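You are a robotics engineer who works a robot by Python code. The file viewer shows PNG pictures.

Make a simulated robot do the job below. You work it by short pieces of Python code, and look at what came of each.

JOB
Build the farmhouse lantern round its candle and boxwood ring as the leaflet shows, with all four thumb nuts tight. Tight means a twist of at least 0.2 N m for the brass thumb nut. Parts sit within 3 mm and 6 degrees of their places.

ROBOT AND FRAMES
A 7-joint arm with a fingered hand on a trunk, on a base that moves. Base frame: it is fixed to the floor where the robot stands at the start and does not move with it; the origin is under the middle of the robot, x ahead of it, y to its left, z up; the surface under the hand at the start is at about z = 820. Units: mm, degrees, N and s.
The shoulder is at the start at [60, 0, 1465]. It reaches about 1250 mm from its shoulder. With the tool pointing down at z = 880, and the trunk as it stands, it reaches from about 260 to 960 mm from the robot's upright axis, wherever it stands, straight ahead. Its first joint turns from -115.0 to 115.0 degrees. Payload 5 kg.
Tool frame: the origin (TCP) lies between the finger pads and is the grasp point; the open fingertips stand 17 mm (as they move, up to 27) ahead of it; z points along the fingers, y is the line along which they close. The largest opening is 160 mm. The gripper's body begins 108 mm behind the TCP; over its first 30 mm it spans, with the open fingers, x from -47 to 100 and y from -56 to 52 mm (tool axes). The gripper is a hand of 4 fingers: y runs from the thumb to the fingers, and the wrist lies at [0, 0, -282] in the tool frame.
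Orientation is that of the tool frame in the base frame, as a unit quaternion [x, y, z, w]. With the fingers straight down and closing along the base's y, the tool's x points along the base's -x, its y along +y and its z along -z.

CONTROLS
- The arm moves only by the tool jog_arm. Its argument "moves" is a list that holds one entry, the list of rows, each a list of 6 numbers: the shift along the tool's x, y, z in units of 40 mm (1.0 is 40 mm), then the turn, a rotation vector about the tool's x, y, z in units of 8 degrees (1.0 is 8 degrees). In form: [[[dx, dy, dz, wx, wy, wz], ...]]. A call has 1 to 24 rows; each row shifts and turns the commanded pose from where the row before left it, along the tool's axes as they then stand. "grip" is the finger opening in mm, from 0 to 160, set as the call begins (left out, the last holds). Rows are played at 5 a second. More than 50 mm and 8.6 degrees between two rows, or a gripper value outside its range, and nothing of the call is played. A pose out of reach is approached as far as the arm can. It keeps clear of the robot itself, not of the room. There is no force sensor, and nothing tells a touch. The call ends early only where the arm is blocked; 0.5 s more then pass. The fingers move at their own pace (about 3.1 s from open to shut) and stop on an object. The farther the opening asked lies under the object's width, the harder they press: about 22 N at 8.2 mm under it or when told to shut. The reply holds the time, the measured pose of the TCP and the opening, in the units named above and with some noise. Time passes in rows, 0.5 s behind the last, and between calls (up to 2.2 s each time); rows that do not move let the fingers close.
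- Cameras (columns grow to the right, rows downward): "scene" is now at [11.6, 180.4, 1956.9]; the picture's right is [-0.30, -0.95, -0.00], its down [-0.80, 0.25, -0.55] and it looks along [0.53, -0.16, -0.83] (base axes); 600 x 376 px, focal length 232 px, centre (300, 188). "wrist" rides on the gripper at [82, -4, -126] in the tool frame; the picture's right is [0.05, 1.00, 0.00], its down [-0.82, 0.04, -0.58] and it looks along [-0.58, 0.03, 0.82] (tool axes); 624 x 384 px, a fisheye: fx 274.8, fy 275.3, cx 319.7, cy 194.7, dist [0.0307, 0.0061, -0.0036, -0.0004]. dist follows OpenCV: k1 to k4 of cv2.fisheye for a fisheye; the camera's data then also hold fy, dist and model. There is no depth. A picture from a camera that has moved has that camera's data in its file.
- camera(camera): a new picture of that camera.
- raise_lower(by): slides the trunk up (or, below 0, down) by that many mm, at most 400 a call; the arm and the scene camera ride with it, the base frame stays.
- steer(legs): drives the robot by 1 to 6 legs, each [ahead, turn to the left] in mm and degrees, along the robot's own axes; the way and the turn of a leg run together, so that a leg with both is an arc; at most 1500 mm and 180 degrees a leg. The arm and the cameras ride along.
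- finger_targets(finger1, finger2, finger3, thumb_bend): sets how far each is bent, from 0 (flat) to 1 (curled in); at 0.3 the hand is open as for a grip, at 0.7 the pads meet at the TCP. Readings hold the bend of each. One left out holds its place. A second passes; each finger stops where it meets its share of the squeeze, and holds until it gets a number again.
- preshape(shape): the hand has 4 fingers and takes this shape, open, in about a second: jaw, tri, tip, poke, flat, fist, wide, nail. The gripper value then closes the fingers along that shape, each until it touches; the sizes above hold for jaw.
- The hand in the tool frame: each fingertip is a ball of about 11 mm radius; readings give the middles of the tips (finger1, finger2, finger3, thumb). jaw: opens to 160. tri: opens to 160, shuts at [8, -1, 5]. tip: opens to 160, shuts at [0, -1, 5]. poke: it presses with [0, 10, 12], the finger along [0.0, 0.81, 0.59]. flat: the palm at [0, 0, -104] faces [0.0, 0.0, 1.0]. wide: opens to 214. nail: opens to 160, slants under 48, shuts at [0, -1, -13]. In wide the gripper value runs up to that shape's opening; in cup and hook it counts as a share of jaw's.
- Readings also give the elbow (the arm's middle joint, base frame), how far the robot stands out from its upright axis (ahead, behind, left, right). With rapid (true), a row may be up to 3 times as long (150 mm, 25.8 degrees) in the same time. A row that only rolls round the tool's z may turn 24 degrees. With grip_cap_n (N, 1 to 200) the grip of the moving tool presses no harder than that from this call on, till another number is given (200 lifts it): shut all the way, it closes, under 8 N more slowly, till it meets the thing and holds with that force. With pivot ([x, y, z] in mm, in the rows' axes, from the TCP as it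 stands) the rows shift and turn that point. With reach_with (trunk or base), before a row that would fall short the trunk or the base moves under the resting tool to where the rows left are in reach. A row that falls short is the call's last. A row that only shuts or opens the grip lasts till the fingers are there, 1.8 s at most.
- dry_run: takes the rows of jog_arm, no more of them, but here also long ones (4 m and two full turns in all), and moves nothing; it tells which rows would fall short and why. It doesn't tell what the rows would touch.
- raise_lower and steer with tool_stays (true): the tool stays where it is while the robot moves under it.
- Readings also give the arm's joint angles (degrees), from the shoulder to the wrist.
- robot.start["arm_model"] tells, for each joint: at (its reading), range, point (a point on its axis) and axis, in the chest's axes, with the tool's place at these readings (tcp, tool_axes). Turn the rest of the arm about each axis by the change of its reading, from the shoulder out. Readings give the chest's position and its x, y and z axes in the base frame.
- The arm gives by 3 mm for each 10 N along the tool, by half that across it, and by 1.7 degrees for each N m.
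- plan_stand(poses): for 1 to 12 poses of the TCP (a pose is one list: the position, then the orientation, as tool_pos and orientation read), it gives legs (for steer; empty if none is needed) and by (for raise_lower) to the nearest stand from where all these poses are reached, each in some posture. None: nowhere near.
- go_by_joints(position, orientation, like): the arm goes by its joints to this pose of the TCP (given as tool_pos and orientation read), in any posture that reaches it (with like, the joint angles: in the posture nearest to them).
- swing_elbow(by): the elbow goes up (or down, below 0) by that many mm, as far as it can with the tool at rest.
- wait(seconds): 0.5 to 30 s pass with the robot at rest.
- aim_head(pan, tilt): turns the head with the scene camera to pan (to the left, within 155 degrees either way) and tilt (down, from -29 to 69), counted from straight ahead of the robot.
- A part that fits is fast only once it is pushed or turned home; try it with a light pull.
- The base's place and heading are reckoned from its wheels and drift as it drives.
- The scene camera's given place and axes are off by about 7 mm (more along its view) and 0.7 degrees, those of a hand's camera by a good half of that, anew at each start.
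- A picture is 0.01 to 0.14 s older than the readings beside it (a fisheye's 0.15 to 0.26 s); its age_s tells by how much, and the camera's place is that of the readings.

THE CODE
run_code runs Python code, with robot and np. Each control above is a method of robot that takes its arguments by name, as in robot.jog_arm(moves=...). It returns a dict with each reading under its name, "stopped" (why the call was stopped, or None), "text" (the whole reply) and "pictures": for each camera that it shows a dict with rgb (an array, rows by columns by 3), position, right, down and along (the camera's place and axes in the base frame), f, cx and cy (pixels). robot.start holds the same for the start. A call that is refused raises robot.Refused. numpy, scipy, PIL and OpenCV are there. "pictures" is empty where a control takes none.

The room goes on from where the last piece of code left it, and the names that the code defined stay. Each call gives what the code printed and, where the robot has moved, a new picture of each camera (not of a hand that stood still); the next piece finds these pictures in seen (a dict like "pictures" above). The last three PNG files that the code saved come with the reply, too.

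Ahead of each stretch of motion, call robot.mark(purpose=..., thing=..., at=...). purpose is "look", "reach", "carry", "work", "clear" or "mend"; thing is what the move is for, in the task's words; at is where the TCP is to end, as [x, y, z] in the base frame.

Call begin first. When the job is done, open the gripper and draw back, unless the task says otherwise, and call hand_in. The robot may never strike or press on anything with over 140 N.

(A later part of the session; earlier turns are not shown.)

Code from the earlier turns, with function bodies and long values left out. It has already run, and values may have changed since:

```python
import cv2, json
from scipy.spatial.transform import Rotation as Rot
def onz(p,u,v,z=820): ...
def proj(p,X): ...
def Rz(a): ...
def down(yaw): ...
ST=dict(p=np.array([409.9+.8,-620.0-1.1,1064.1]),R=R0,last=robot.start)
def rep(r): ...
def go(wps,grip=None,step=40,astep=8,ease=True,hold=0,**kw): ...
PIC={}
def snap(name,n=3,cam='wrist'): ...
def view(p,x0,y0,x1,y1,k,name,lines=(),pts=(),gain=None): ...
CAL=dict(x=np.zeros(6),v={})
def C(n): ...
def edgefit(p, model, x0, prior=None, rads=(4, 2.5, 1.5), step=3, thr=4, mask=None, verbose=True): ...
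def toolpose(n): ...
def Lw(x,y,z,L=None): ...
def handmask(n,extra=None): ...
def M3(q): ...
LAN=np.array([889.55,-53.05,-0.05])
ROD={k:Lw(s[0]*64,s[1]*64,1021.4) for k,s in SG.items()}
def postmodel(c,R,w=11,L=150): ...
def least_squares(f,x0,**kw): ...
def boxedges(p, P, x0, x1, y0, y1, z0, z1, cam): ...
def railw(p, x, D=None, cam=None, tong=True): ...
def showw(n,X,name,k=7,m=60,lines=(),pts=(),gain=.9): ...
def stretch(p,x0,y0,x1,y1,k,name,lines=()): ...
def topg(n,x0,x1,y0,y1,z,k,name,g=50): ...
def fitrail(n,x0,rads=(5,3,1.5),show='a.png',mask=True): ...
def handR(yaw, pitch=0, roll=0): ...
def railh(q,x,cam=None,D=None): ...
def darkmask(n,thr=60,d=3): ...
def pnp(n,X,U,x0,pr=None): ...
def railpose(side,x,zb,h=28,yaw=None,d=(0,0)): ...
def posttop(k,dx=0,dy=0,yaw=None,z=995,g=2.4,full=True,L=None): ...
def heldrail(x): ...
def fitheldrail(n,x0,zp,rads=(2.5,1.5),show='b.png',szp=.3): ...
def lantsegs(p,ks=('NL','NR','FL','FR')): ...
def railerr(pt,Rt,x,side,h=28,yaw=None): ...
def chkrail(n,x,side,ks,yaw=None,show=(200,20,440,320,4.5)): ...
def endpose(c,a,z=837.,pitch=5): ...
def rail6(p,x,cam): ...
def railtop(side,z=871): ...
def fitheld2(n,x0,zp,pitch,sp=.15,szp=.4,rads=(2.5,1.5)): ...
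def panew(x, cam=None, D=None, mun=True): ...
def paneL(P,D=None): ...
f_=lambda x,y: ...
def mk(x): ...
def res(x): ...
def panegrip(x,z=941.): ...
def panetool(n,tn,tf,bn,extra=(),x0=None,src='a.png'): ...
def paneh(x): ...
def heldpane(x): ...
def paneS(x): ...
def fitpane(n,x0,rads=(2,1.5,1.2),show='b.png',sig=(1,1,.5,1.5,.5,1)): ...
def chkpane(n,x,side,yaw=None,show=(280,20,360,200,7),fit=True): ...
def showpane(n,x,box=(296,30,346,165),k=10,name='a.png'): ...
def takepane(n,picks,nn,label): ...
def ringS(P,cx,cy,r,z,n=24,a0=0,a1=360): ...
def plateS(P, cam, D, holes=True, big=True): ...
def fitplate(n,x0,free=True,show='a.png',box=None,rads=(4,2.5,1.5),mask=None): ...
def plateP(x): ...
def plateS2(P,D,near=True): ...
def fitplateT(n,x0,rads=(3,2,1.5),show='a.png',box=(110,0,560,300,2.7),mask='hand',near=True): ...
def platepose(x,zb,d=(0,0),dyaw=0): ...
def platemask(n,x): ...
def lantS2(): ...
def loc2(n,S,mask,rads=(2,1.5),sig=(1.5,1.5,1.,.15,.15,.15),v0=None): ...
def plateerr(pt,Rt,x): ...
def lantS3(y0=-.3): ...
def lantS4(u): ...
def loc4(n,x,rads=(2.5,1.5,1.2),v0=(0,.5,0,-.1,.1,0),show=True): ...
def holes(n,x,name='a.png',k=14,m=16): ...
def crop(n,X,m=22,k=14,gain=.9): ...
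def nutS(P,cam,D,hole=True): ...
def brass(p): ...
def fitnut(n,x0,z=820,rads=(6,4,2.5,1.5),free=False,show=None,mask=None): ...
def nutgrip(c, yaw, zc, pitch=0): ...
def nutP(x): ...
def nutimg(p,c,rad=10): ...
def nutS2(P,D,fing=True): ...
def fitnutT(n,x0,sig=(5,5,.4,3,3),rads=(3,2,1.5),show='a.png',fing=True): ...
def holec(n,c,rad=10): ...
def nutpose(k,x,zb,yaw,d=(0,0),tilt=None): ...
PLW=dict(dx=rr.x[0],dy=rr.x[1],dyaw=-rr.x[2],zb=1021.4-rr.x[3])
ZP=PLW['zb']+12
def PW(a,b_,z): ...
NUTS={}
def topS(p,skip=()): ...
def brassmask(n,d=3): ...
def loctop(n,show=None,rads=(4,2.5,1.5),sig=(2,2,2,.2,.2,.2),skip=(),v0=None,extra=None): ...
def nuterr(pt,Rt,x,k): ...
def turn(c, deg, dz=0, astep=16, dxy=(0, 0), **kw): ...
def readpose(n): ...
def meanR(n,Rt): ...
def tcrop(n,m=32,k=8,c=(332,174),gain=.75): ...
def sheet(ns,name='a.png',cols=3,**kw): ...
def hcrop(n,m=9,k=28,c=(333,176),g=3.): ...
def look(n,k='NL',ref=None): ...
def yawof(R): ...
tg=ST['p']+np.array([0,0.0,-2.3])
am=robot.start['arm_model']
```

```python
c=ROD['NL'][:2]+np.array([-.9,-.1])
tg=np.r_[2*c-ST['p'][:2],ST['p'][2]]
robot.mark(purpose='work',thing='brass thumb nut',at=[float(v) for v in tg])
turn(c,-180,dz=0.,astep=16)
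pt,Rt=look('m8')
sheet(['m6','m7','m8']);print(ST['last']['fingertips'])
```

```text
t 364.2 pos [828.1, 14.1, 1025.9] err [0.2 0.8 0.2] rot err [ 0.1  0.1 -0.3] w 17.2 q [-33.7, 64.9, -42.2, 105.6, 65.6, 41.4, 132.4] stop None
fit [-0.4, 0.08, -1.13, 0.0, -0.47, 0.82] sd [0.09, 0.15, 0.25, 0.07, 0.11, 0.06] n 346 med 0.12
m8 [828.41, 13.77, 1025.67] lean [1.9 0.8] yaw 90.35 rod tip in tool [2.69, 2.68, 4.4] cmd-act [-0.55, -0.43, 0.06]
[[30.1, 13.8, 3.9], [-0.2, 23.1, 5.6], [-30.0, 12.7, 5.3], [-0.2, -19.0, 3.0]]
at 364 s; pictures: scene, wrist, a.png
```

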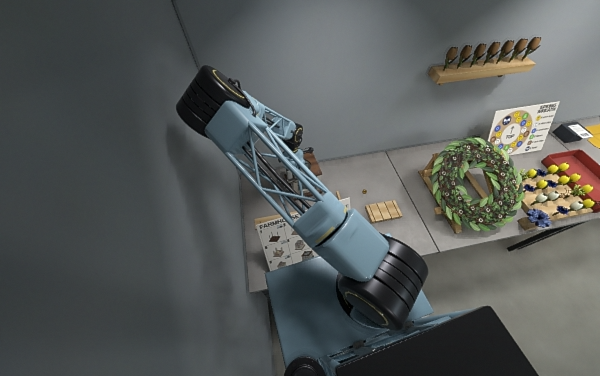

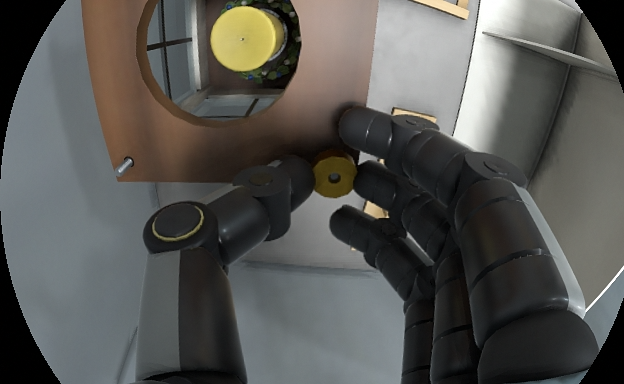

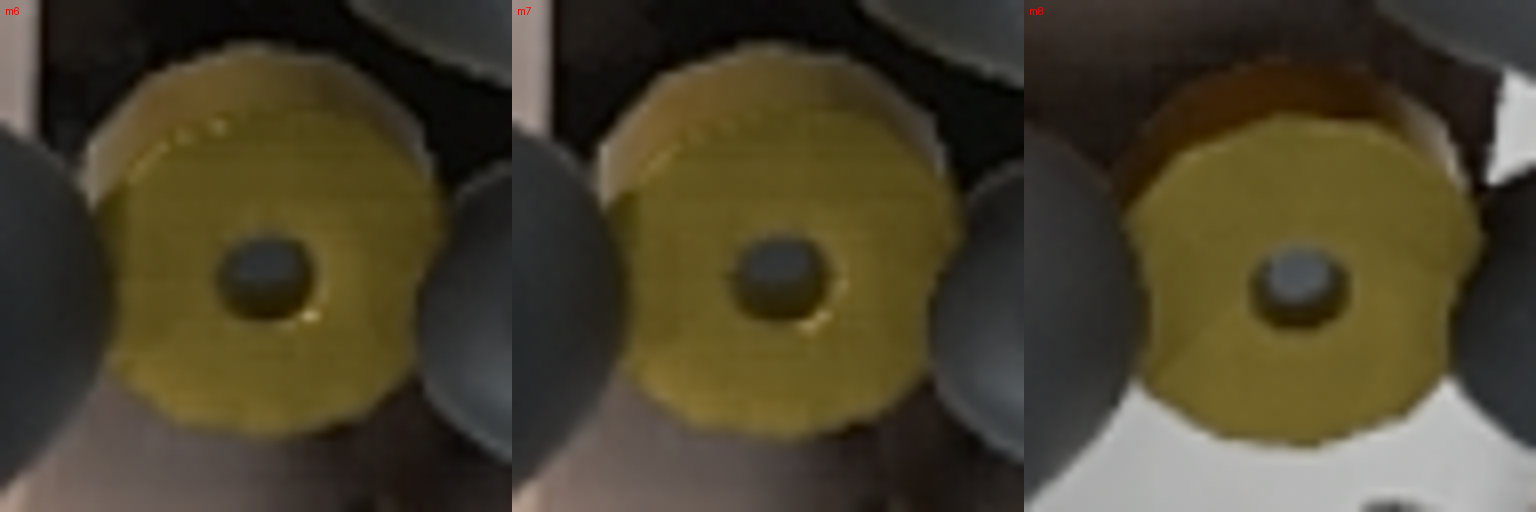

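```python
print(ST['last']['text'])
s=snap('m8s',n=4,cam='scene');view(s,120,20,360,220,4.5,'a.png',gain=.7)
```

```text
clock: 364.2
tool_pos: [828.1, 14.1, 1025.9]
orientation: [-0.704, 0.71, 0.01, -0.021]
gripper_width: 17.2
shape: jaw
bend: [0.69, 0.64, 0.69, 0.66]
fingertips: [[30.1, 13.8, 3.9], [-0.2, 23.1, 5.6], [-30.0, 12.7, 5.3], [-0.2, -19.0, 3.0]]
joint angles: [-33.7, 64.9, -42.2, 105.6, 65.6, 41.4, 132.4]
elbow: [614.1, 233.7, 1645.7]
joints allow a turn about the tool's z of: [40.0, -360.0]
trunk travel left (down, up): [-821.0, 169.0]
robot x, y, heading: [150.0, -2.5, -0.1]
stands out: [759.0, 310.0, 350.0, 350.0]
chest position: [149.8, -0.2, 1466.3]
chest axes: [[1.0, -0.0007, 0.0], [0.0007, 1.0, -0.0004], [0.0, 0.0004, 1.0]]
head pan, tilt: [-17.3, 56.6]
at 364 s; pictures: a.png
```

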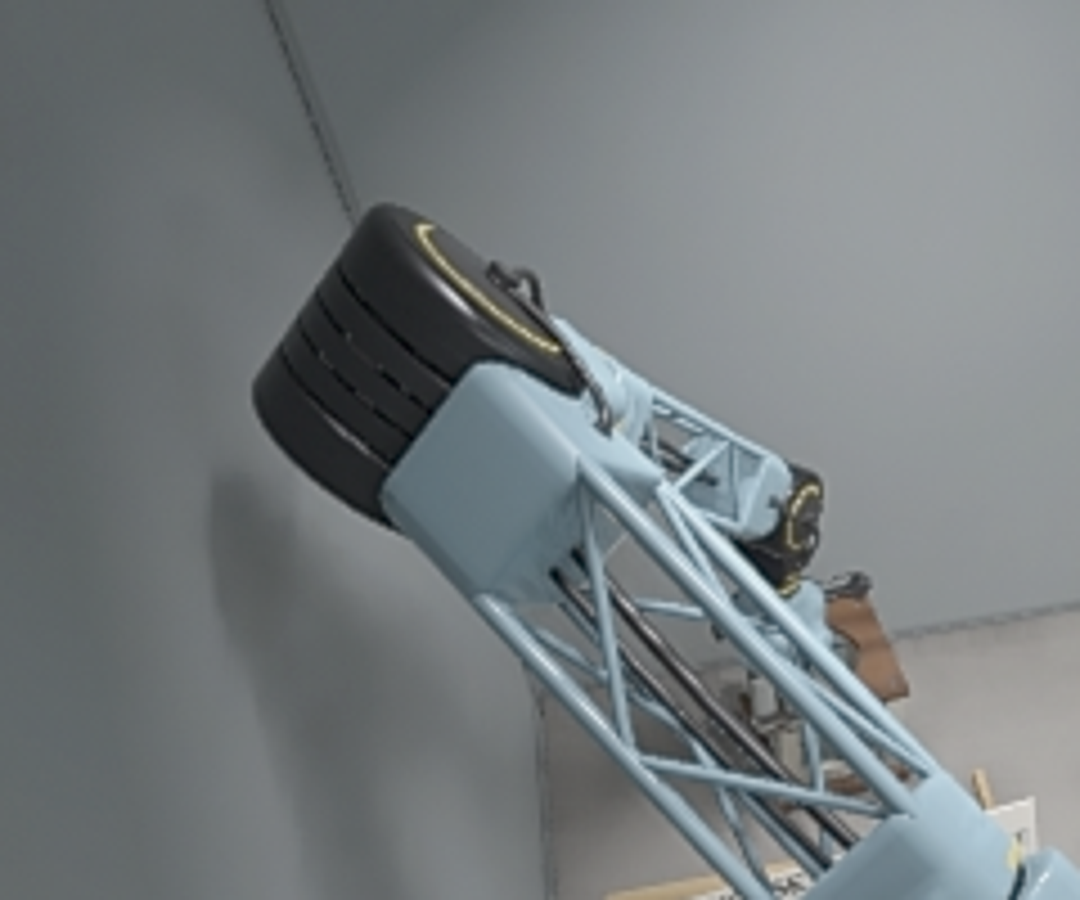

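```python
def spin(xy,yaw1,z1,grip=None,pre=1,astep=22,hold=0,fast=3.,zlate=False,**kw):
    # roll the hand about the vertical from ST['yaw'] to yaw1, ending upright over xy at height z1
    y0=ST['yaw'];p0=ST['p'].copy();L=(down(y0).inv()*ST['R']).as_rotvec();p1=np.r_[xy[:2],z1]
    n=int(np.ceil(abs(yaw1-y0)/astep));s=np.r_[.5,np.ones(max(n-1,0)),.5];s=np.cumsum(s)/s.sum()
    rows=[];p,R=p0,ST['R']
    for f in s:
        g=min(1,f*fast);Q=down(y0+(yaw1-y0)*f)*Rot.from_rotvec(L*(1-g));q=p0+(p1-p0)*np.array([g,g,f if zlate else g])
        rows.append([float(x) for x in np.r_[R.inv().apply(q-p)/40,(R.inv()*Q).as_rotvec(degrees=True)/8]]);p,R=q,Q
    rows=[[0.]*6]*pre+rows+[[0.]*6]*hold;assert len(rows)<=24,len(rows)
    a=dict(moves=[rows],rapid=True,**kw)
    if grip is not None:a['grip']=grip
    r=robot.jog_arm(**a);ST['p'],ST['R'],ST['yaw']=p,R,yaw1
    if r['stopped']:print('STOPPED',r['text'])
    rep(r);print('  elbow',r['elbow'],'tips',r['fingertips']);return r
ST['yaw']=-270.
robot.mark(purpose='work',thing='brass thumb nut',at=[float(v) for v in np.r_[ROD['NL'][:2],1027.5]])
spin(ROD['NL'][:2]+[-.4,-.4],100,1027.5,grip=38)
pt,Rt=look('m9')
sheet(['m8','m9'],cols=2,m=45)
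```

```text
t 369.6 pos [826.7, 12.7, 1026.2] err [ 1.5  2.1 -1.3] rot err [-0.4  0.  -0.3] w 38.1 q [22.0, 58.4, 29.4, 107.8, -57.5, 30.1, -141.7] stop None
  elbow [632.5, -147.3, 1698.5] tips [[30.0, 29.2, 5.6], [0.5, 29.7, 5.9], [-29.1, 29.3, 5.6], [-0.1, -31.5, 3.3]]
fit [-0.75, -0.45, -0.24, 0.12, -0.49, 0.16] sd [0.1, 0.17, 0.28, 0.08, 0.13, 0.06] n 318 med 0.11
m9 [825.85, 10.02, 1026.75] lean [-0.5  0.1] yaw 99.81 rod tip in tool [-1.03, 0.12, 5.35] cmd-act [-0.65, 0.59, 0.75]
at 370 s; pictures: scene, wrist, a.png
```

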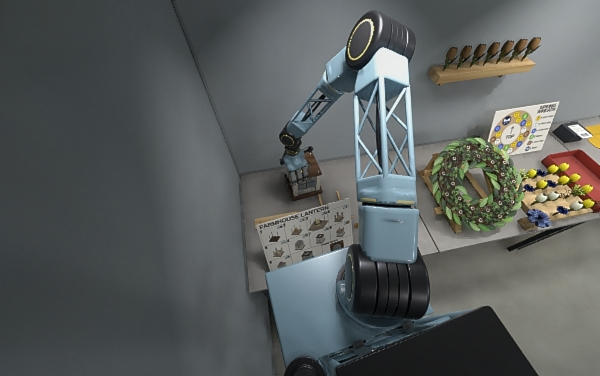

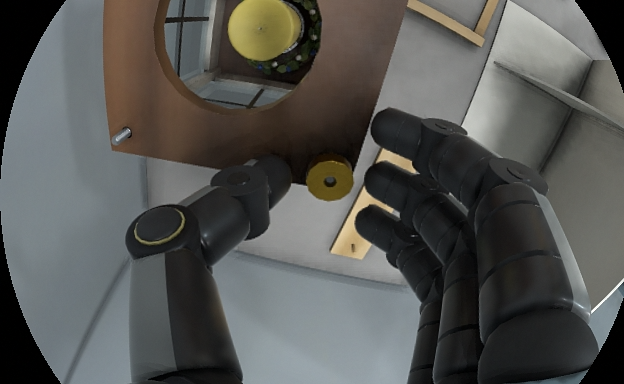

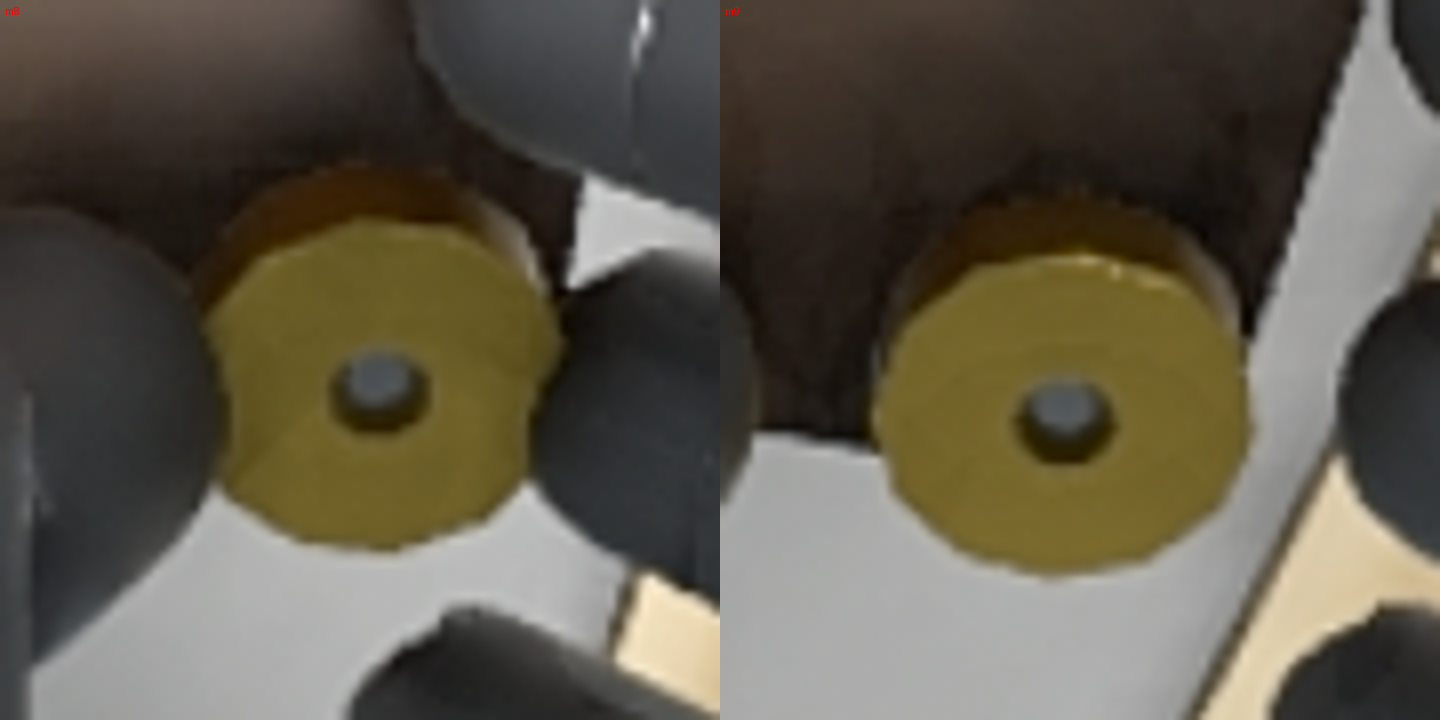

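```python
def nutz(n,k,z0=1023.,show=None,fing=False):
    p=C(n);pt,Rt=toolpose(n);a=Rt.apply([1,0,0]);az=np.degrees(np.arctan2(a[1],a[0]));t=Rt.apply([0,1,0]);t[2]=0
    g=55 if fing else 88
    def md(x):
        c=np.r_[ROD[k][:2],x[0]]+x[1]*t;P=lambda a_,b_,h:c+Rz(az).apply([a_,b_,h])
        return ringS(P,0,0,x[2],-.3,14,180-g,180+g)+ringS(P,0,0,x[2],-.3,14,-g+10,g-10)
    G=dict(p);im=p['rgb'].astype(float);v=np.clip((im[...,1]-im[...,2])*4,0,255);G['rgb']=np.dstack([v]*3)
    x,L=edgefit(G,md,[z0,0,12.8],rads=(4,2.5,1.5),step=1,thr=12,verbose=False)
    print('  nut top z %.2f (gap to plate %.2f) side %.2f R %.2f'%(x[0],x[0]-10-ZP,x[1],x[2]))
    if show:showw(n,np.r_[ROD[k][:2],x[0]-3],show,k=12,m=36,lines=L,pts=[ROD[k]])
    return x
nutz('m7','NL',fing=True);nutz('m8','NL',fing=True);nutz('m9','NL',show='b.png')
robot.mark(purpose='work',thing='brass thumb nut',at=[float(v) for v in np.r_[ROD['NL'][:2],1026.5]])
spin(ROD['NL'][:2]+[-.6,0],-220,1026.2,grip=10,pre=2,zlate=True,astep=20)
pt,Rt=look('m10');nutz('m10','NL',fing=True,show='c.png')
sheet(['m9','m10'],cols=2,m=45)
```

```text
nut top z 1023.92 (gap to plate 6.31) side 0.34 R 12.59
  nut top z 1023.39 (gap to plate 5.78) side 0.43 R 12.45
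  nut top z 1021.99 (gap to plate 4.38) side 1.21 R 12.69
t 374.6 pos [826.0, 13.0, 1025.5] err [ 1.   2.  -0.7] rot err [ 0.   0.  -0.7] w 17.3 q [-26.3, 59.3, -31.8, 107.8, 60.0, 31.5, 83.5] stop None
  elbow [621.8, 177.4, 1691.4] tips [[30.2, 15.2, 5.1], [1.0, 21.4, 5.9], [-30.2, 14.0, 5.2], [1.0, -20.1, 3.3]]
fit [-0.99, 0.74, 0.08, -0.33, 0.14, 0.3] sd [0.1, 0.09, 0.19, 0.11, 0.11, 0.05] n 264 med 0.1
m10 [826.51, 12.2, 1025.29] lean [0.2 0.4] yaw 139.64 rod tip in tool [0.08, 1.47, 3.9] cmd-act [-1.5, -1.2, 0.91]
  nut top z 1022.53 (gap to plate 4.92) side -0.04 R 12.71
at 375 s; pictures: scene, wrist, b.png, c.png, a.png
```

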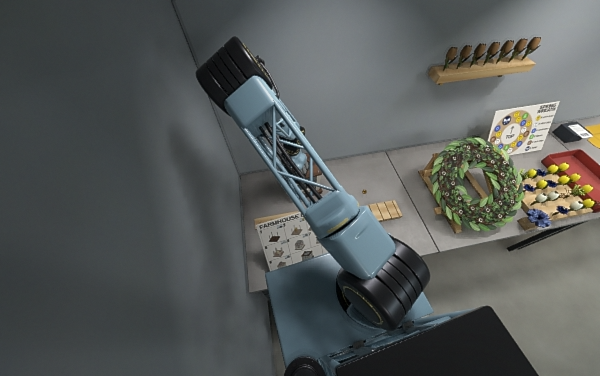

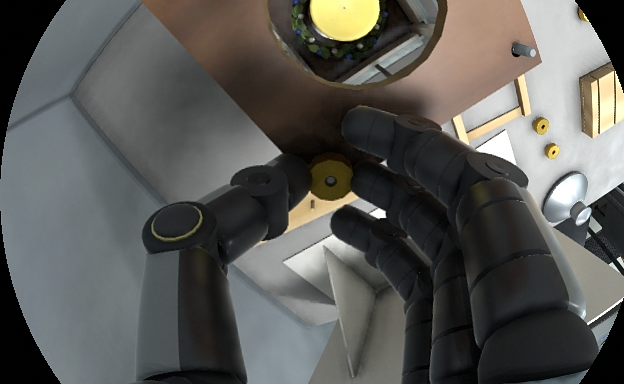

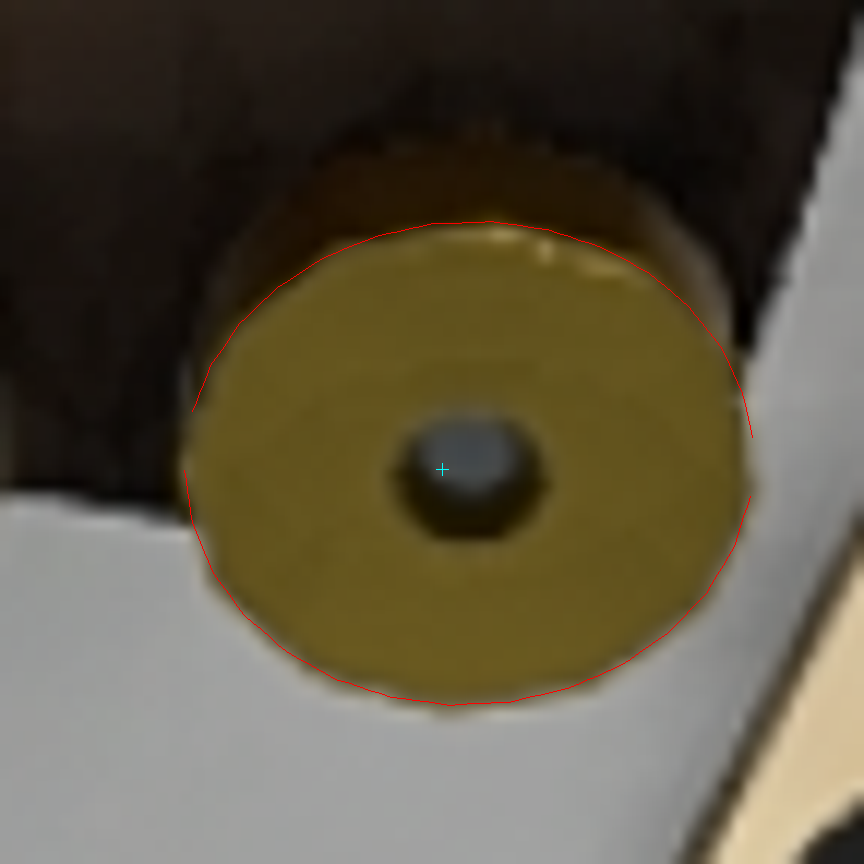

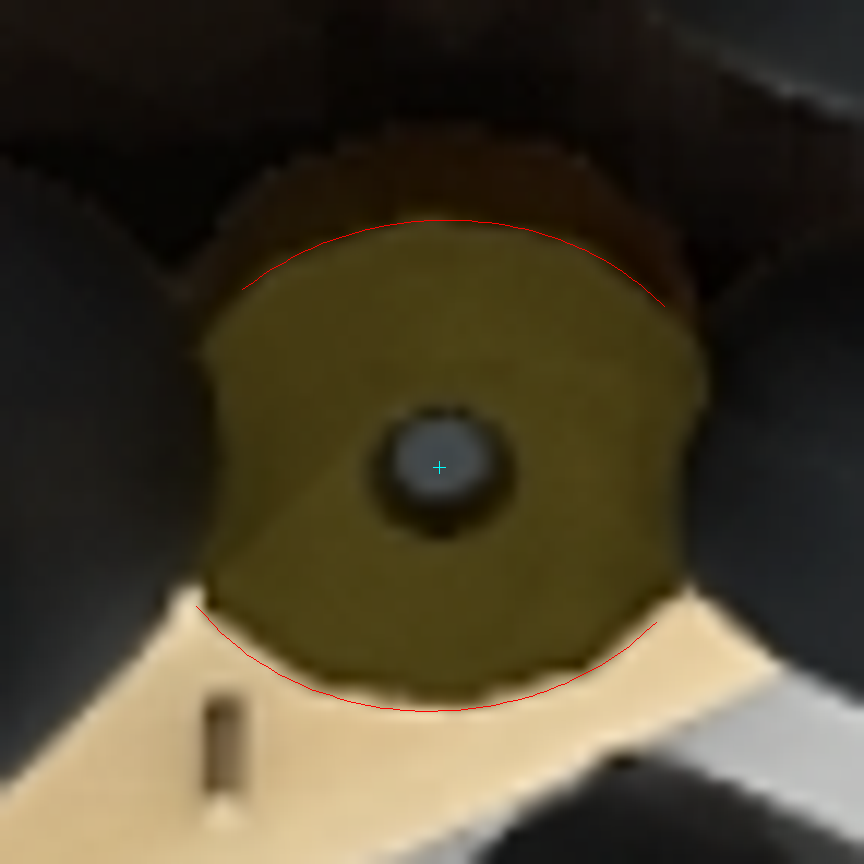

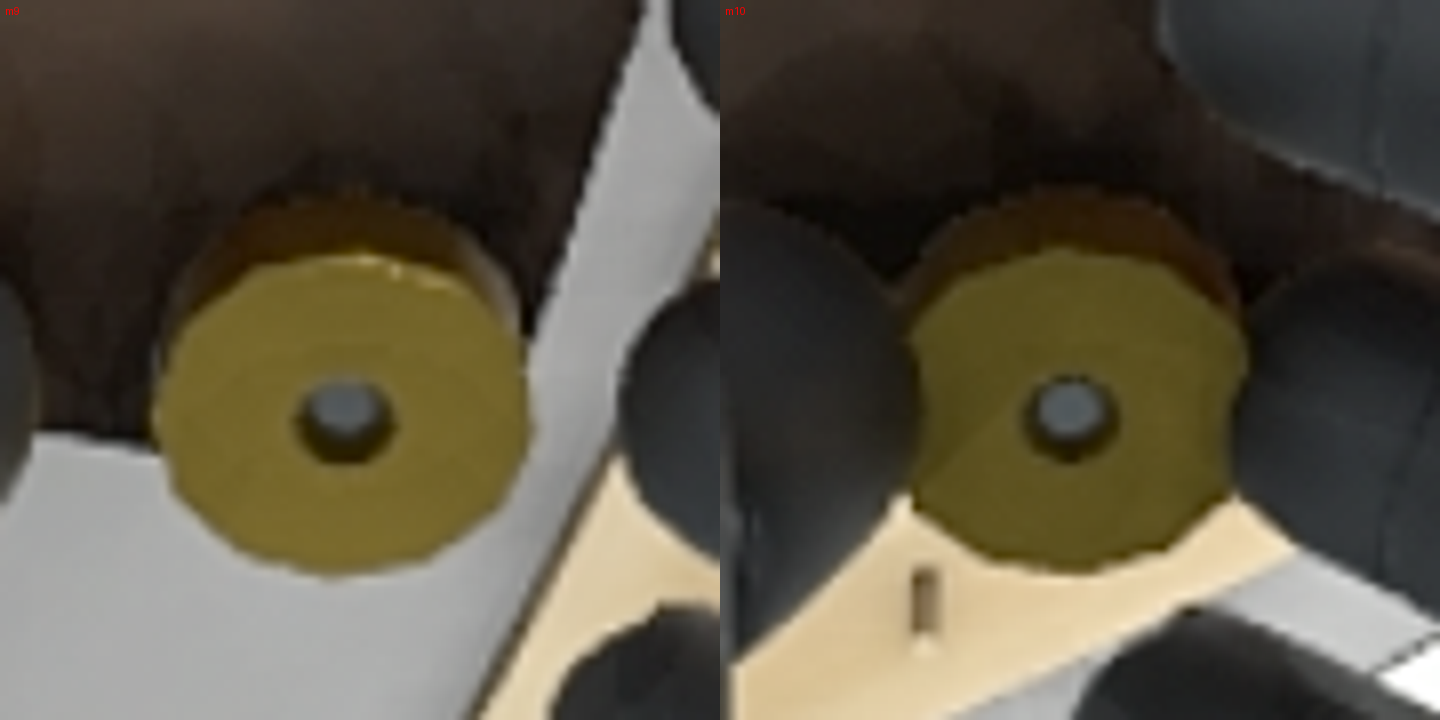

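```python
def tipoff(n,k,show=None):
    # height of the rod's tip over the nut's top, from the tip's place against the nut's outline
    p=C(n);u0,v0=proj(p,ROD[k])[0];a=p['rgb'].astype(float);K=8;m=14;u0,v0=int(round(u0)),int(round(v0))
    b=cv2.resize(a[v0-m:v0+m+1,u0-m:u0+m+1],None,fx=K,fy=K,interpolation=cv2.INTER_CUBIC);yy,xx=np.mgrid[:b.shape[0],:b.shape[1]];d=np.hypot(xx-(m+.5)*K,yy-(m+.5)*K)/K
    ring=(d>10)&(d<13);Rm,Bm=np.median(b[ring][:,0]),np.median(b[ring][:,2])
    Y=b[...,0]-b[...,2];hole=(Y<.55*(Rm-Bm))&(d<10);Bt=np.percentile(b[...,2][hole],92);tip=(b[...,2]>Bm+.5*(Bt-Bm))&hole
    f=lambda M:np.array([xx[M].mean(),yy[M].mean()])/K
    ext=lambda M:(yy[M].min()/K,yy[M].max()/K)
    print('  tip-hole px',(f(tip)-f(hole)).round(2),'hole rows',ext(hole),'tip rows',ext(tip))
def stroke(k,ya,yb,z,off=(0,0),cap=None,astep=22):
    robot.mark(purpose='work',thing='brass thumb nut',at=[float(v) for v in np.r_[ROD[k][:2],z]])
    spin(ROD[k][:2]+off,ya,z+.3,grip=36,astep=24)
    kw={} if cap is None else dict(grip_cap_n=cap)
    return spin(ROD[k][:2]+off,yb,z,grip=10,pre=1,zlate=True,astep=astep,**kw)
for n in('m7','m8','m9','m10'):tipoff(n,'NL')
stroke('NL',120,-235,1027.2,off=(-.9,-.3))
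pt,Rt=look('m11');nutz('m11','NL',fing=True,z0=1021.5);tipoff('m11','NL')
sheet(['m10','m11'],cols=2,m=45)
```

```text
tip-hole px [-0.2 -2.1] hole rows (np.float64(11.375), np.float64(22.0)) tip rows (np.float64(11.375), np.float64(17.0))
  tip-hole px [-0.3 -1.9] hole rows (np.float64(10.5), np.float64(20.875)) tip rows (np.float64(10.5), np.float64(17.25))
  tip-hole px [-0.2 -2.1] hole rows (np.float64(9.25), np.float64(19.875)) tip rows (np.float64(9.25), np.float64(15.5))
  tip-hole px [ 0. -1.] hole rows (np.float64(9.875), np.float64(20.75)) tip rows (np.float64(11.125), np.float64(17.125))
t 379.6 pos [827.7, 8.3, 1027.6] err [ 3.  -2.4  0.1] rot err [-0.1  0.1 -0.3] w 37.7 q [25.4, 59.9, 33.7, 107.6, -61.7, 33.2, -159.6] stop None
  elbow [626.7, -172.5, 1684.4] tips [[29.9, 29.5, 5.8], [0.0, 28.2, 5.7], [-29.8, 28.9, 7.2], [-0.4, -35.8, 4.9]]
t 387.1 pos [825.4, 11.1, 1026.4] err [ 0.7  0.4 -0.8] rot err [-0.1 -0.1 -0.7] w 8.6 q [-27.7, 60.0, -33.8, 108.0, 62.3, 32.9, 96.9] stop None
  elbow [623.7, 187.2, 1686.1] tips [[29.7, 13.8, 6.5], [0.2, 15.1, 7.5], [-30.4, 15.8, 5.6], [-0.4, -17.8, 5.3]]
fit [-0.15, 2.34, -0.31, -0.03, 0.0, -0.06] sd [0.62, 0.59, 1.23, 0.13, 0.13, 0.12] n 22 med 0.66
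m11 [825.31, 14.26, 1026.66] lean [ 0. -0.] yaw 124.43 rod tip in tool [2.85, 1.59, 5.26] cmd-act [-0.61, -3.55, 0.54]
  nut top z 433.14 (gap to plate -584.47) side -108.28 R 459.92
  tip-hole px [-2.7 -4.4] hole rows (np.float64(4.625), np.float64(21.25)) tip rows (np.float64(4.625), np.float64(12.0))
at 387 s; pictures: scene, wrist, a.png
```

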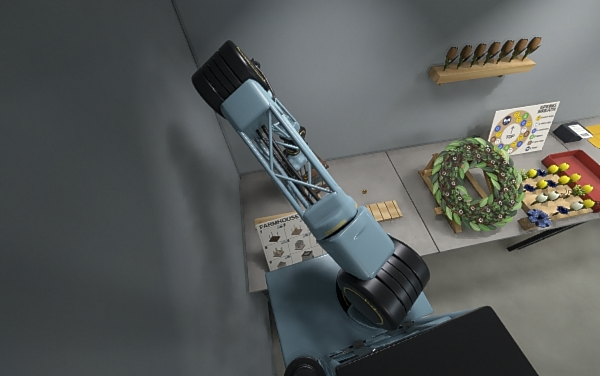

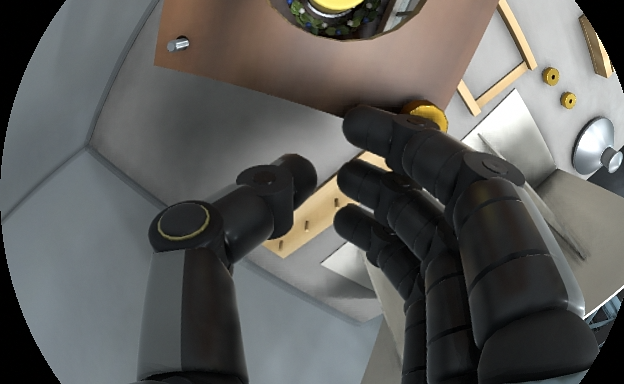

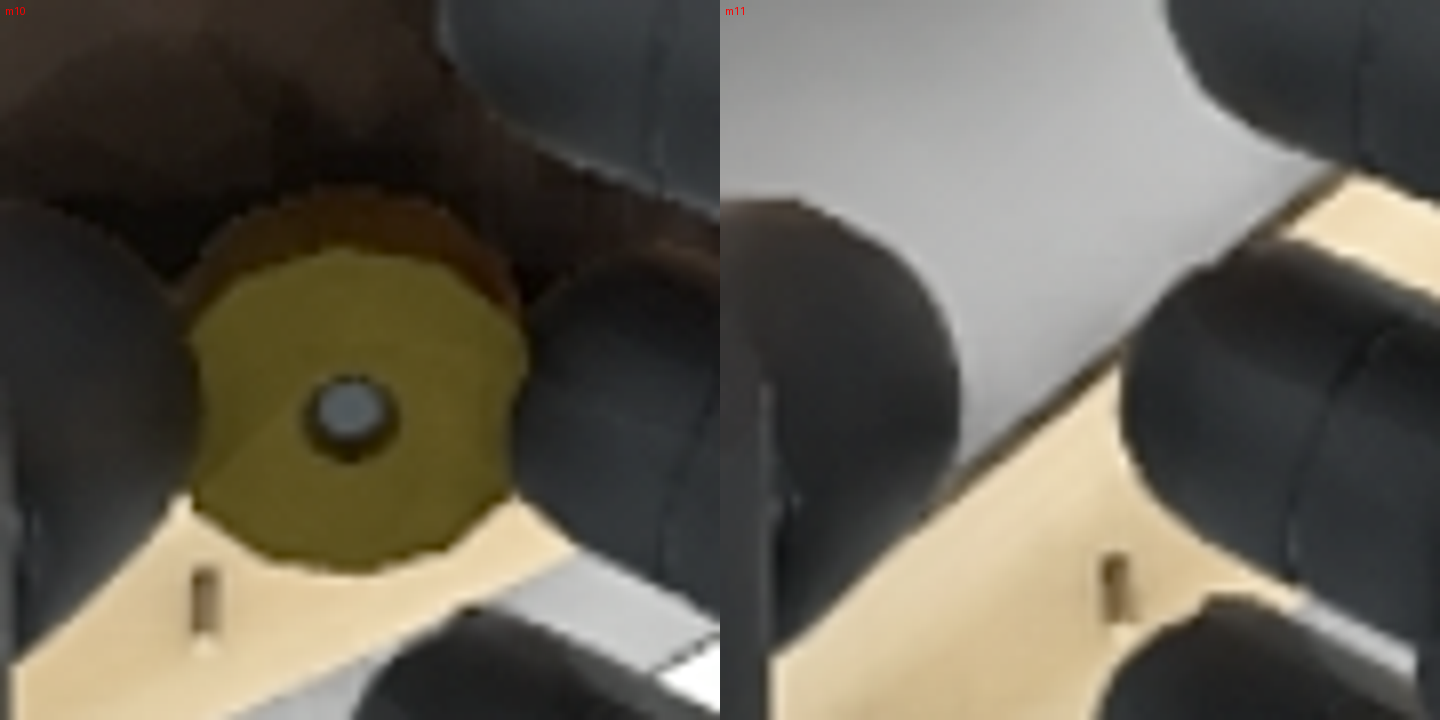

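```python
CAL['v'].pop('m11',None)
view(PIC['m11'],0,0,624,384,2.4,'a.png',gain=.75)
s=snap('m11s',n=6,cam='scene');view(s,230,110,400,250,7,'b.png',gain=.8)
view(PIC['m10'],0,0,624,384,2.4,'c.png',gain=.75)
print(ST['last']['text'])
print(PLW,LAN,ROD)
```

```text
clock: 387.1
tool_pos: [825.4, 11.1, 1026.4]
orientation: [0.884, -0.467, 0.001, 0.0]
gripper_width: 8.6
shape: jaw
bend: [0.68, 0.68, 0.67, 0.68]
fingertips: [[29.7, 13.8, 6.5], [0.2, 15.1, 7.5], [-30.4, 15.8, 5.6], [-0.4, -17.8, 5.3]]
joint angles: [-27.7, 60.0, -33.8, 108.0, 62.3, 32.9, 96.9]
elbow: [623.7, 187.2, 1686.1]
joints allow a turn about the tool's z of: [80.0, -360.0]
trunk travel left (down, up): [-821.0, 169.0]
robot x, y, heading: [150.0, -2.5, -0.1]
stands out: [748.0, 310.0, 350.0, 350.0]
chest position: [150.4, -0.8, 1465.4]
chest axes: [[1.0, -0.0005, -0.0002], [0.0005, 1.0, 0.0002], [0.0002, -0.0002, 1.0]]
head pan, tilt: [-17.3, 56.6]
{'dx': np.float64(-0.7876746222276827), 'dy': np.float64(-0.24540663157778564), 'dyaw': np.float64(-0.12137366123127152), 'zb': np.float64(995.6105044764521)} [889.5 -53.   -0.1] {'NL': array([ 825.6,   11. , 1021.4]), 'NR': array([ 825.5, -117. , 1021.4]), 'FL': array([ 953.6,   10.9, 1021.4]), 'FR': array([ 953.5, -117.1, 1021.4])}
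at 387 s; pictures: a.png, b.png, c.png
```

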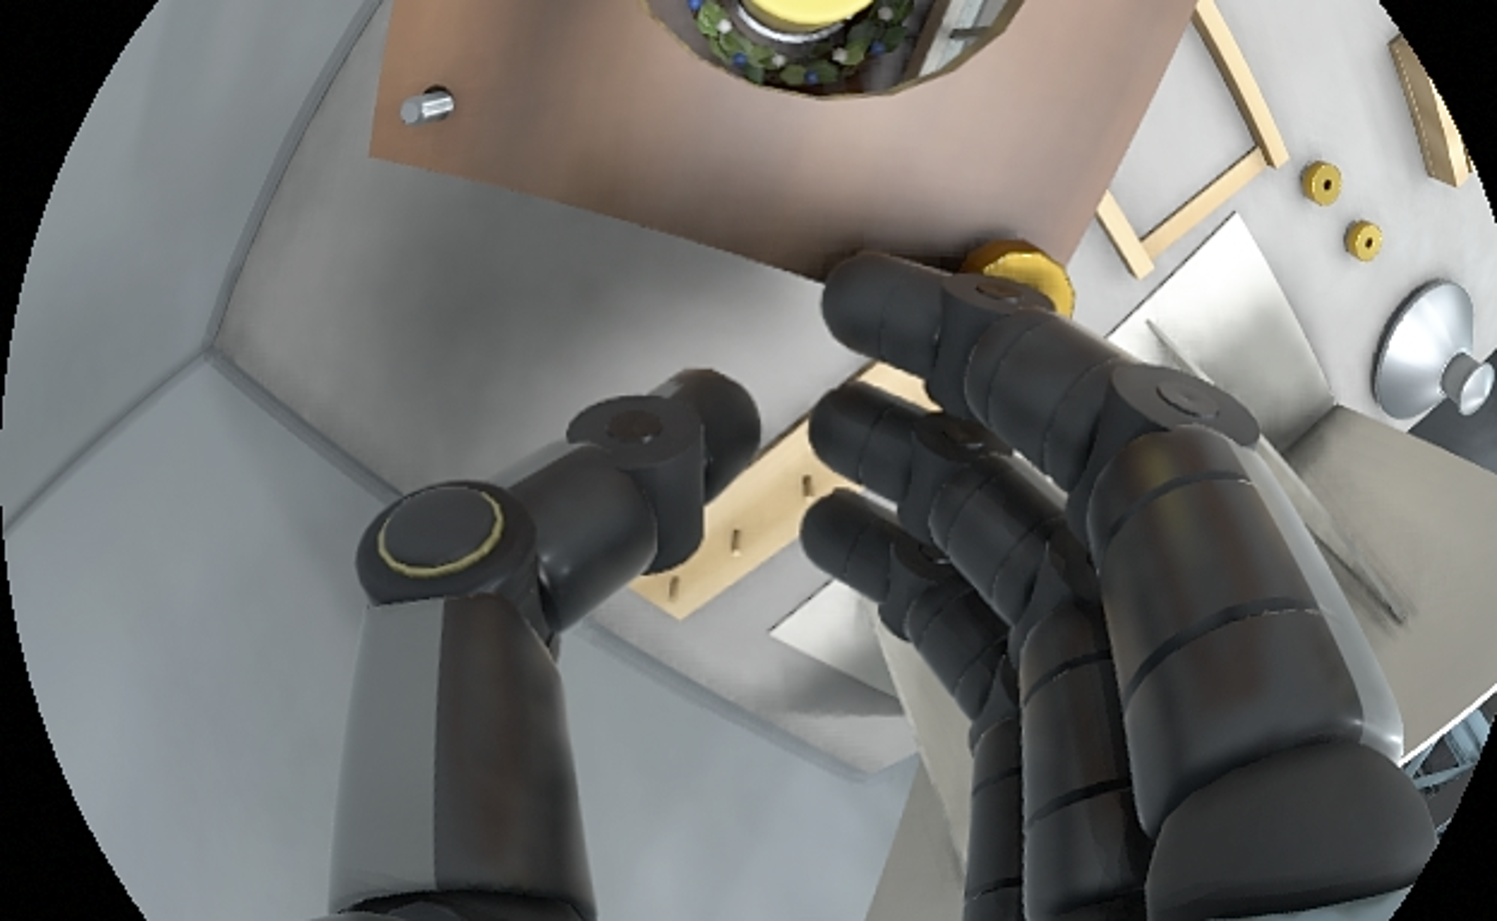

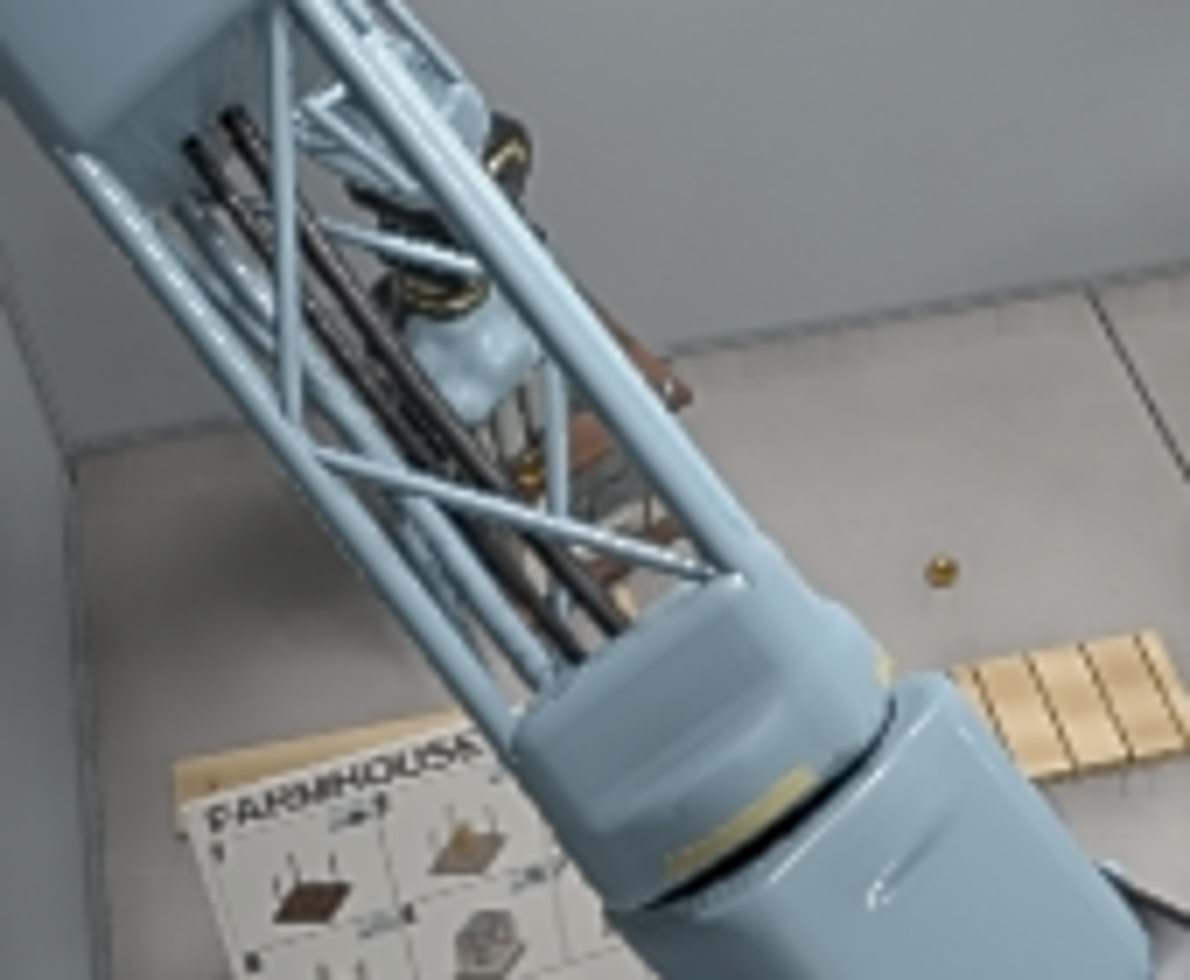

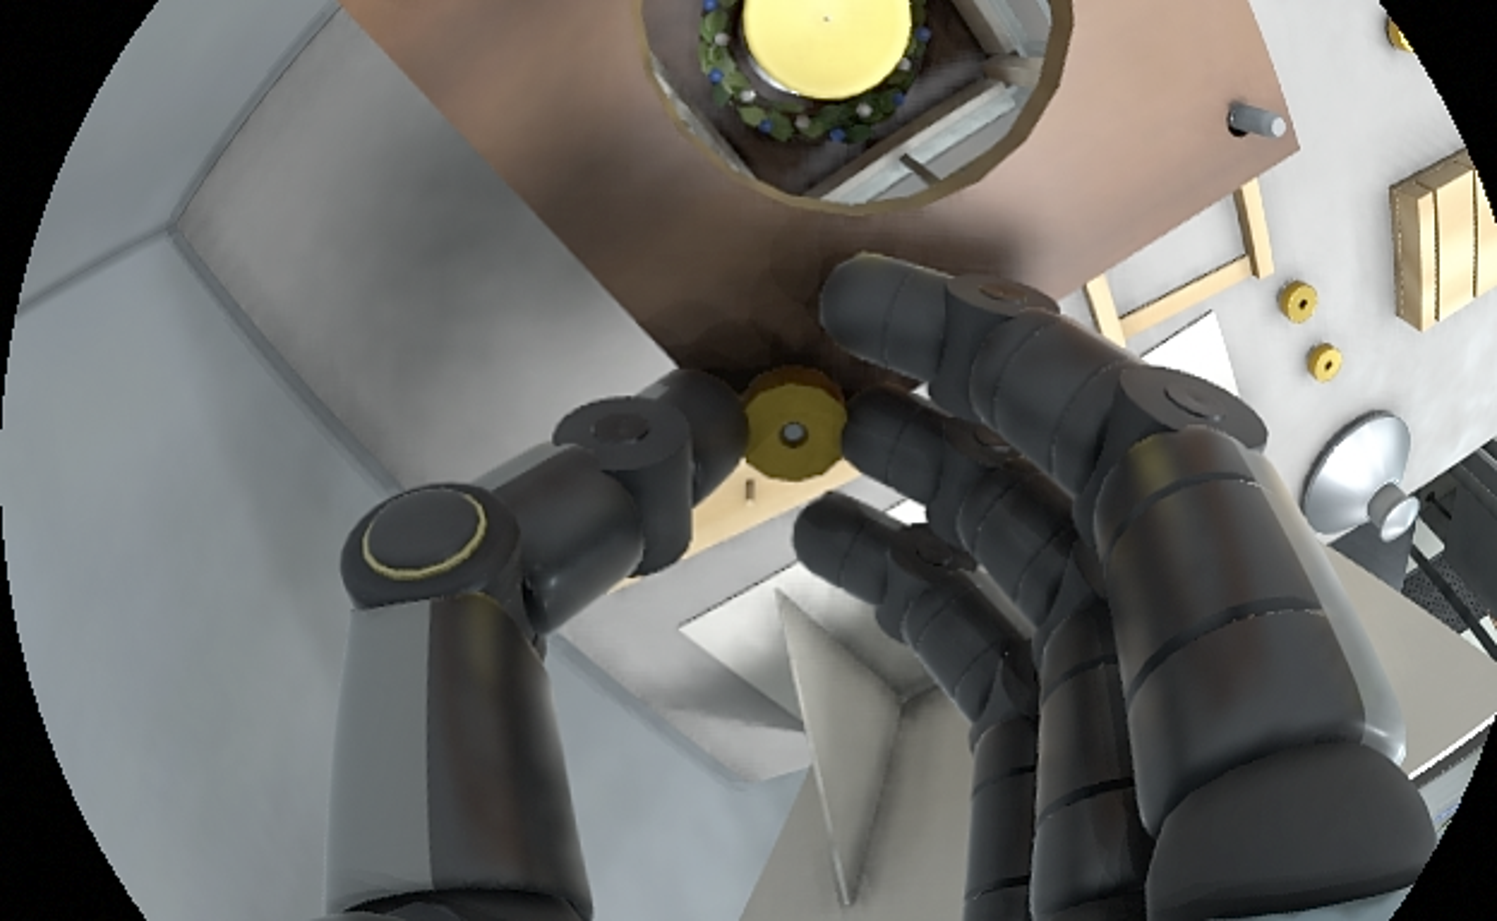

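```python
snap('m11',n=12);p=C('m11')
A=onz(p,370/2.4,156/2.4,ZP);B=onz(p,820/2.4,279/2.4,ZP);Cc=onz(p,1068/2.4,262/2.4,ZP);D=onz(p,1195/2.4,5/2.4,ZP);Rf=onz(p,410/2.4,110/2.4,1021.4)
print(A,B,Cc,D,Rf)
yaw=np.degrees(np.arctan2(*(A-B)[[1,0]]));cen=A[:2]-Rz(yaw).apply([79,79,0])[:2];print(yaw,cen)
def plateS(x,cam):
    Rr=Rz(x[2])*Rot.from_rotvec([x[4],x[5],0],degrees=True);o=np.r_[x[0],x[1],ZP+x[3]];P=lambda a,b_,z:o+Rr.apply([a,b_,z-12]);s=79;S=[]
    for ax in(0,1):
        for sg in(-1,1):
            z=0 if sg*cam[ax]>s+4 else 12
            f=(lambda t:P(sg*s,t,z)) if ax==0 else (lambda t:P(t,sg*s,z))
            S+=[(f(t),f(t+39)) for t in(-78,-39,0,39)]
    a=np.degrees(np.arctan2(cam[1],cam[0]))
    if np.hypot(*cam[:2])>50:S+=ringS(P,0,0,43.7,12,14,a-70,a+70)+ringS(P,0,0,43.7,0,10,a+180-55,a+180+55)
    else:S+=ringS(P,0,0,43.7,0,10,a+180-80,a+180+80)
    return S,P
cam=Rz(-yaw).apply(p['position']-np.r_[cen,ZP]);print(cam)
m=handmask('m11');m[95:140,398:452]=True
x0=np.r_[cen,yaw,0,0,0]
x,L=edgefit(p,lambda x:plateS(x,cam)[0],x0,rads=(5,3,1.5),step=1.5,thr=5,mask=m,prior=lambda x:(x-x0)/np.array([20,20,20,3,3,3]))
P=plateS(x,cam)[1];view(p,0,0,624,384,2.4,'a.png',gain=.75,lines=L,pts=[P(a,b,25.8) for a in(-64,64) for b in(-64,64)])
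print('moved',x[:2]-LAN[:2],np.linalg.norm(x[:2]-LAN[:2]))
pt,Rt=toolpose('m11');print(pt,'NL in tool',Rt.inv().apply(P(-64,64,25.8)-pt),[P(a,b,25.8) for a in(-64,64) for b in(-64,64)])
```

```text
[ 938.    16.6 1007.6] [ 837.8  -16.6 1007.6] [ 796.5  -56.8 1007.6] [ 816.9 -120.6 1007.6] [ 927.9   -2.4 1021.4]
18.352885282327534 [887.9 -83.3]
[  0.7  38.6 138.4]
fit [887.6, -82.7, 17.91, 0.21, -0.28, -0.25] sd [0.45, 0.17, 0.13, 0.22, 0.23, 0.46] n 207 med 0.06
moved [ -2.  -29.6] 29.712394967839998
[ 825.5   11.9 1027. ] NL in tool [33.5 45.5  5.9] [array([ 846.3, -163.2, 1021.6]), array([ 806.9,  -41.4, 1021. ]), array([ 968.1, -123.9, 1022.2]), array([ 928.7,   -2.1, 1021.6])]
at 387 s; pictures: a.png
```

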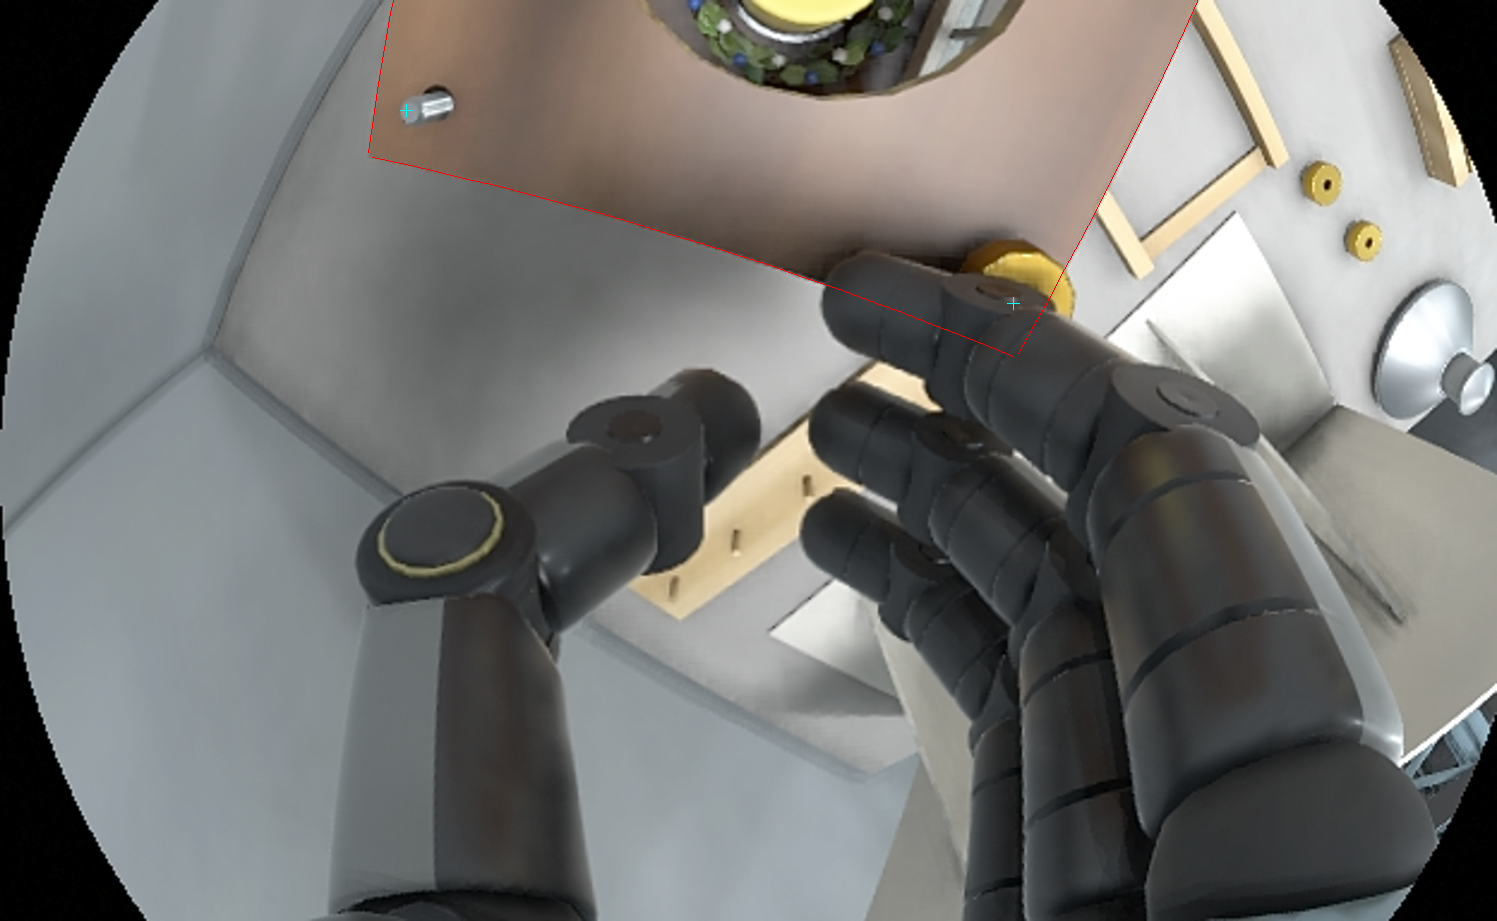

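```python
LAN0=np.array(LAN).copy();ROD0={k:v.copy() for k,v in ROD.items()};PLW0=dict(PLW)
def setlan(x,y,yaw):
    LAN[:]=[x,y,yaw]
    for k,(a,b_) in dict(NL=(-64,64),NR=(-64,-64),FL=(64,64),FR=(64,-64)).items():ROD[k]=Lw(a,b_,1021.4)
print(type(LAN))
setlan(887.4,-82.6,17.9);PLW.update(dx=0.,dy=0.,dyaw=0.);print(ROD)
NUTS['NL']=1012.5
u=(LAN[:2]-ROD['NL'][:2]);u/=np.linalg.norm(u)
tg=np.r_[ROD['NL'][:2]+8*u,1058.]
robot.mark(purpose='mend',thing='brass thumb nut',at=[float(v) for v in tg])
go([(ST['p']+[0,1,12],None),(ST['p']+[0,0,28],None),(tg,down(-207))],step=14,astep=7);ST['yaw']=-207.
snap('m12',n=10);pt,Rt=loctop('m12',show=(0,0,624,384,2.4));print(pt,yawof(Rt))
```

```text
<class 'numpy.ndarray'>
{'NL': array([ 806.8,  -41.4, 1021.4]), 'NR': array([ 846.2, -163.2, 1021.4]), 'FL': array([ 928.6,   -2. , 1021.4]), 'FR': array([ 968. , -123.8, 1021.4])}
t 389.3 pos [814.9, -44.9, 1057.4] err [ 1.   0.1 -0.6] rot err [-0.3 -0.2 -0.3] w 8.6 q [-20.2, 54.7, -30.6, 110.6, 54.7, 30.4, 68.2] stop None
fit [-0.48, 2.32, 0.32, 0.2, 0.24, -2.18] sd [0.16, 0.29, 0.25, 0.17, 0.15, 0.04] n 238 med 0.06
[ 814.   -43.8 1058.1] 150.48292250590055
at 389 s; pictures: scene, wrist, a.png
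```

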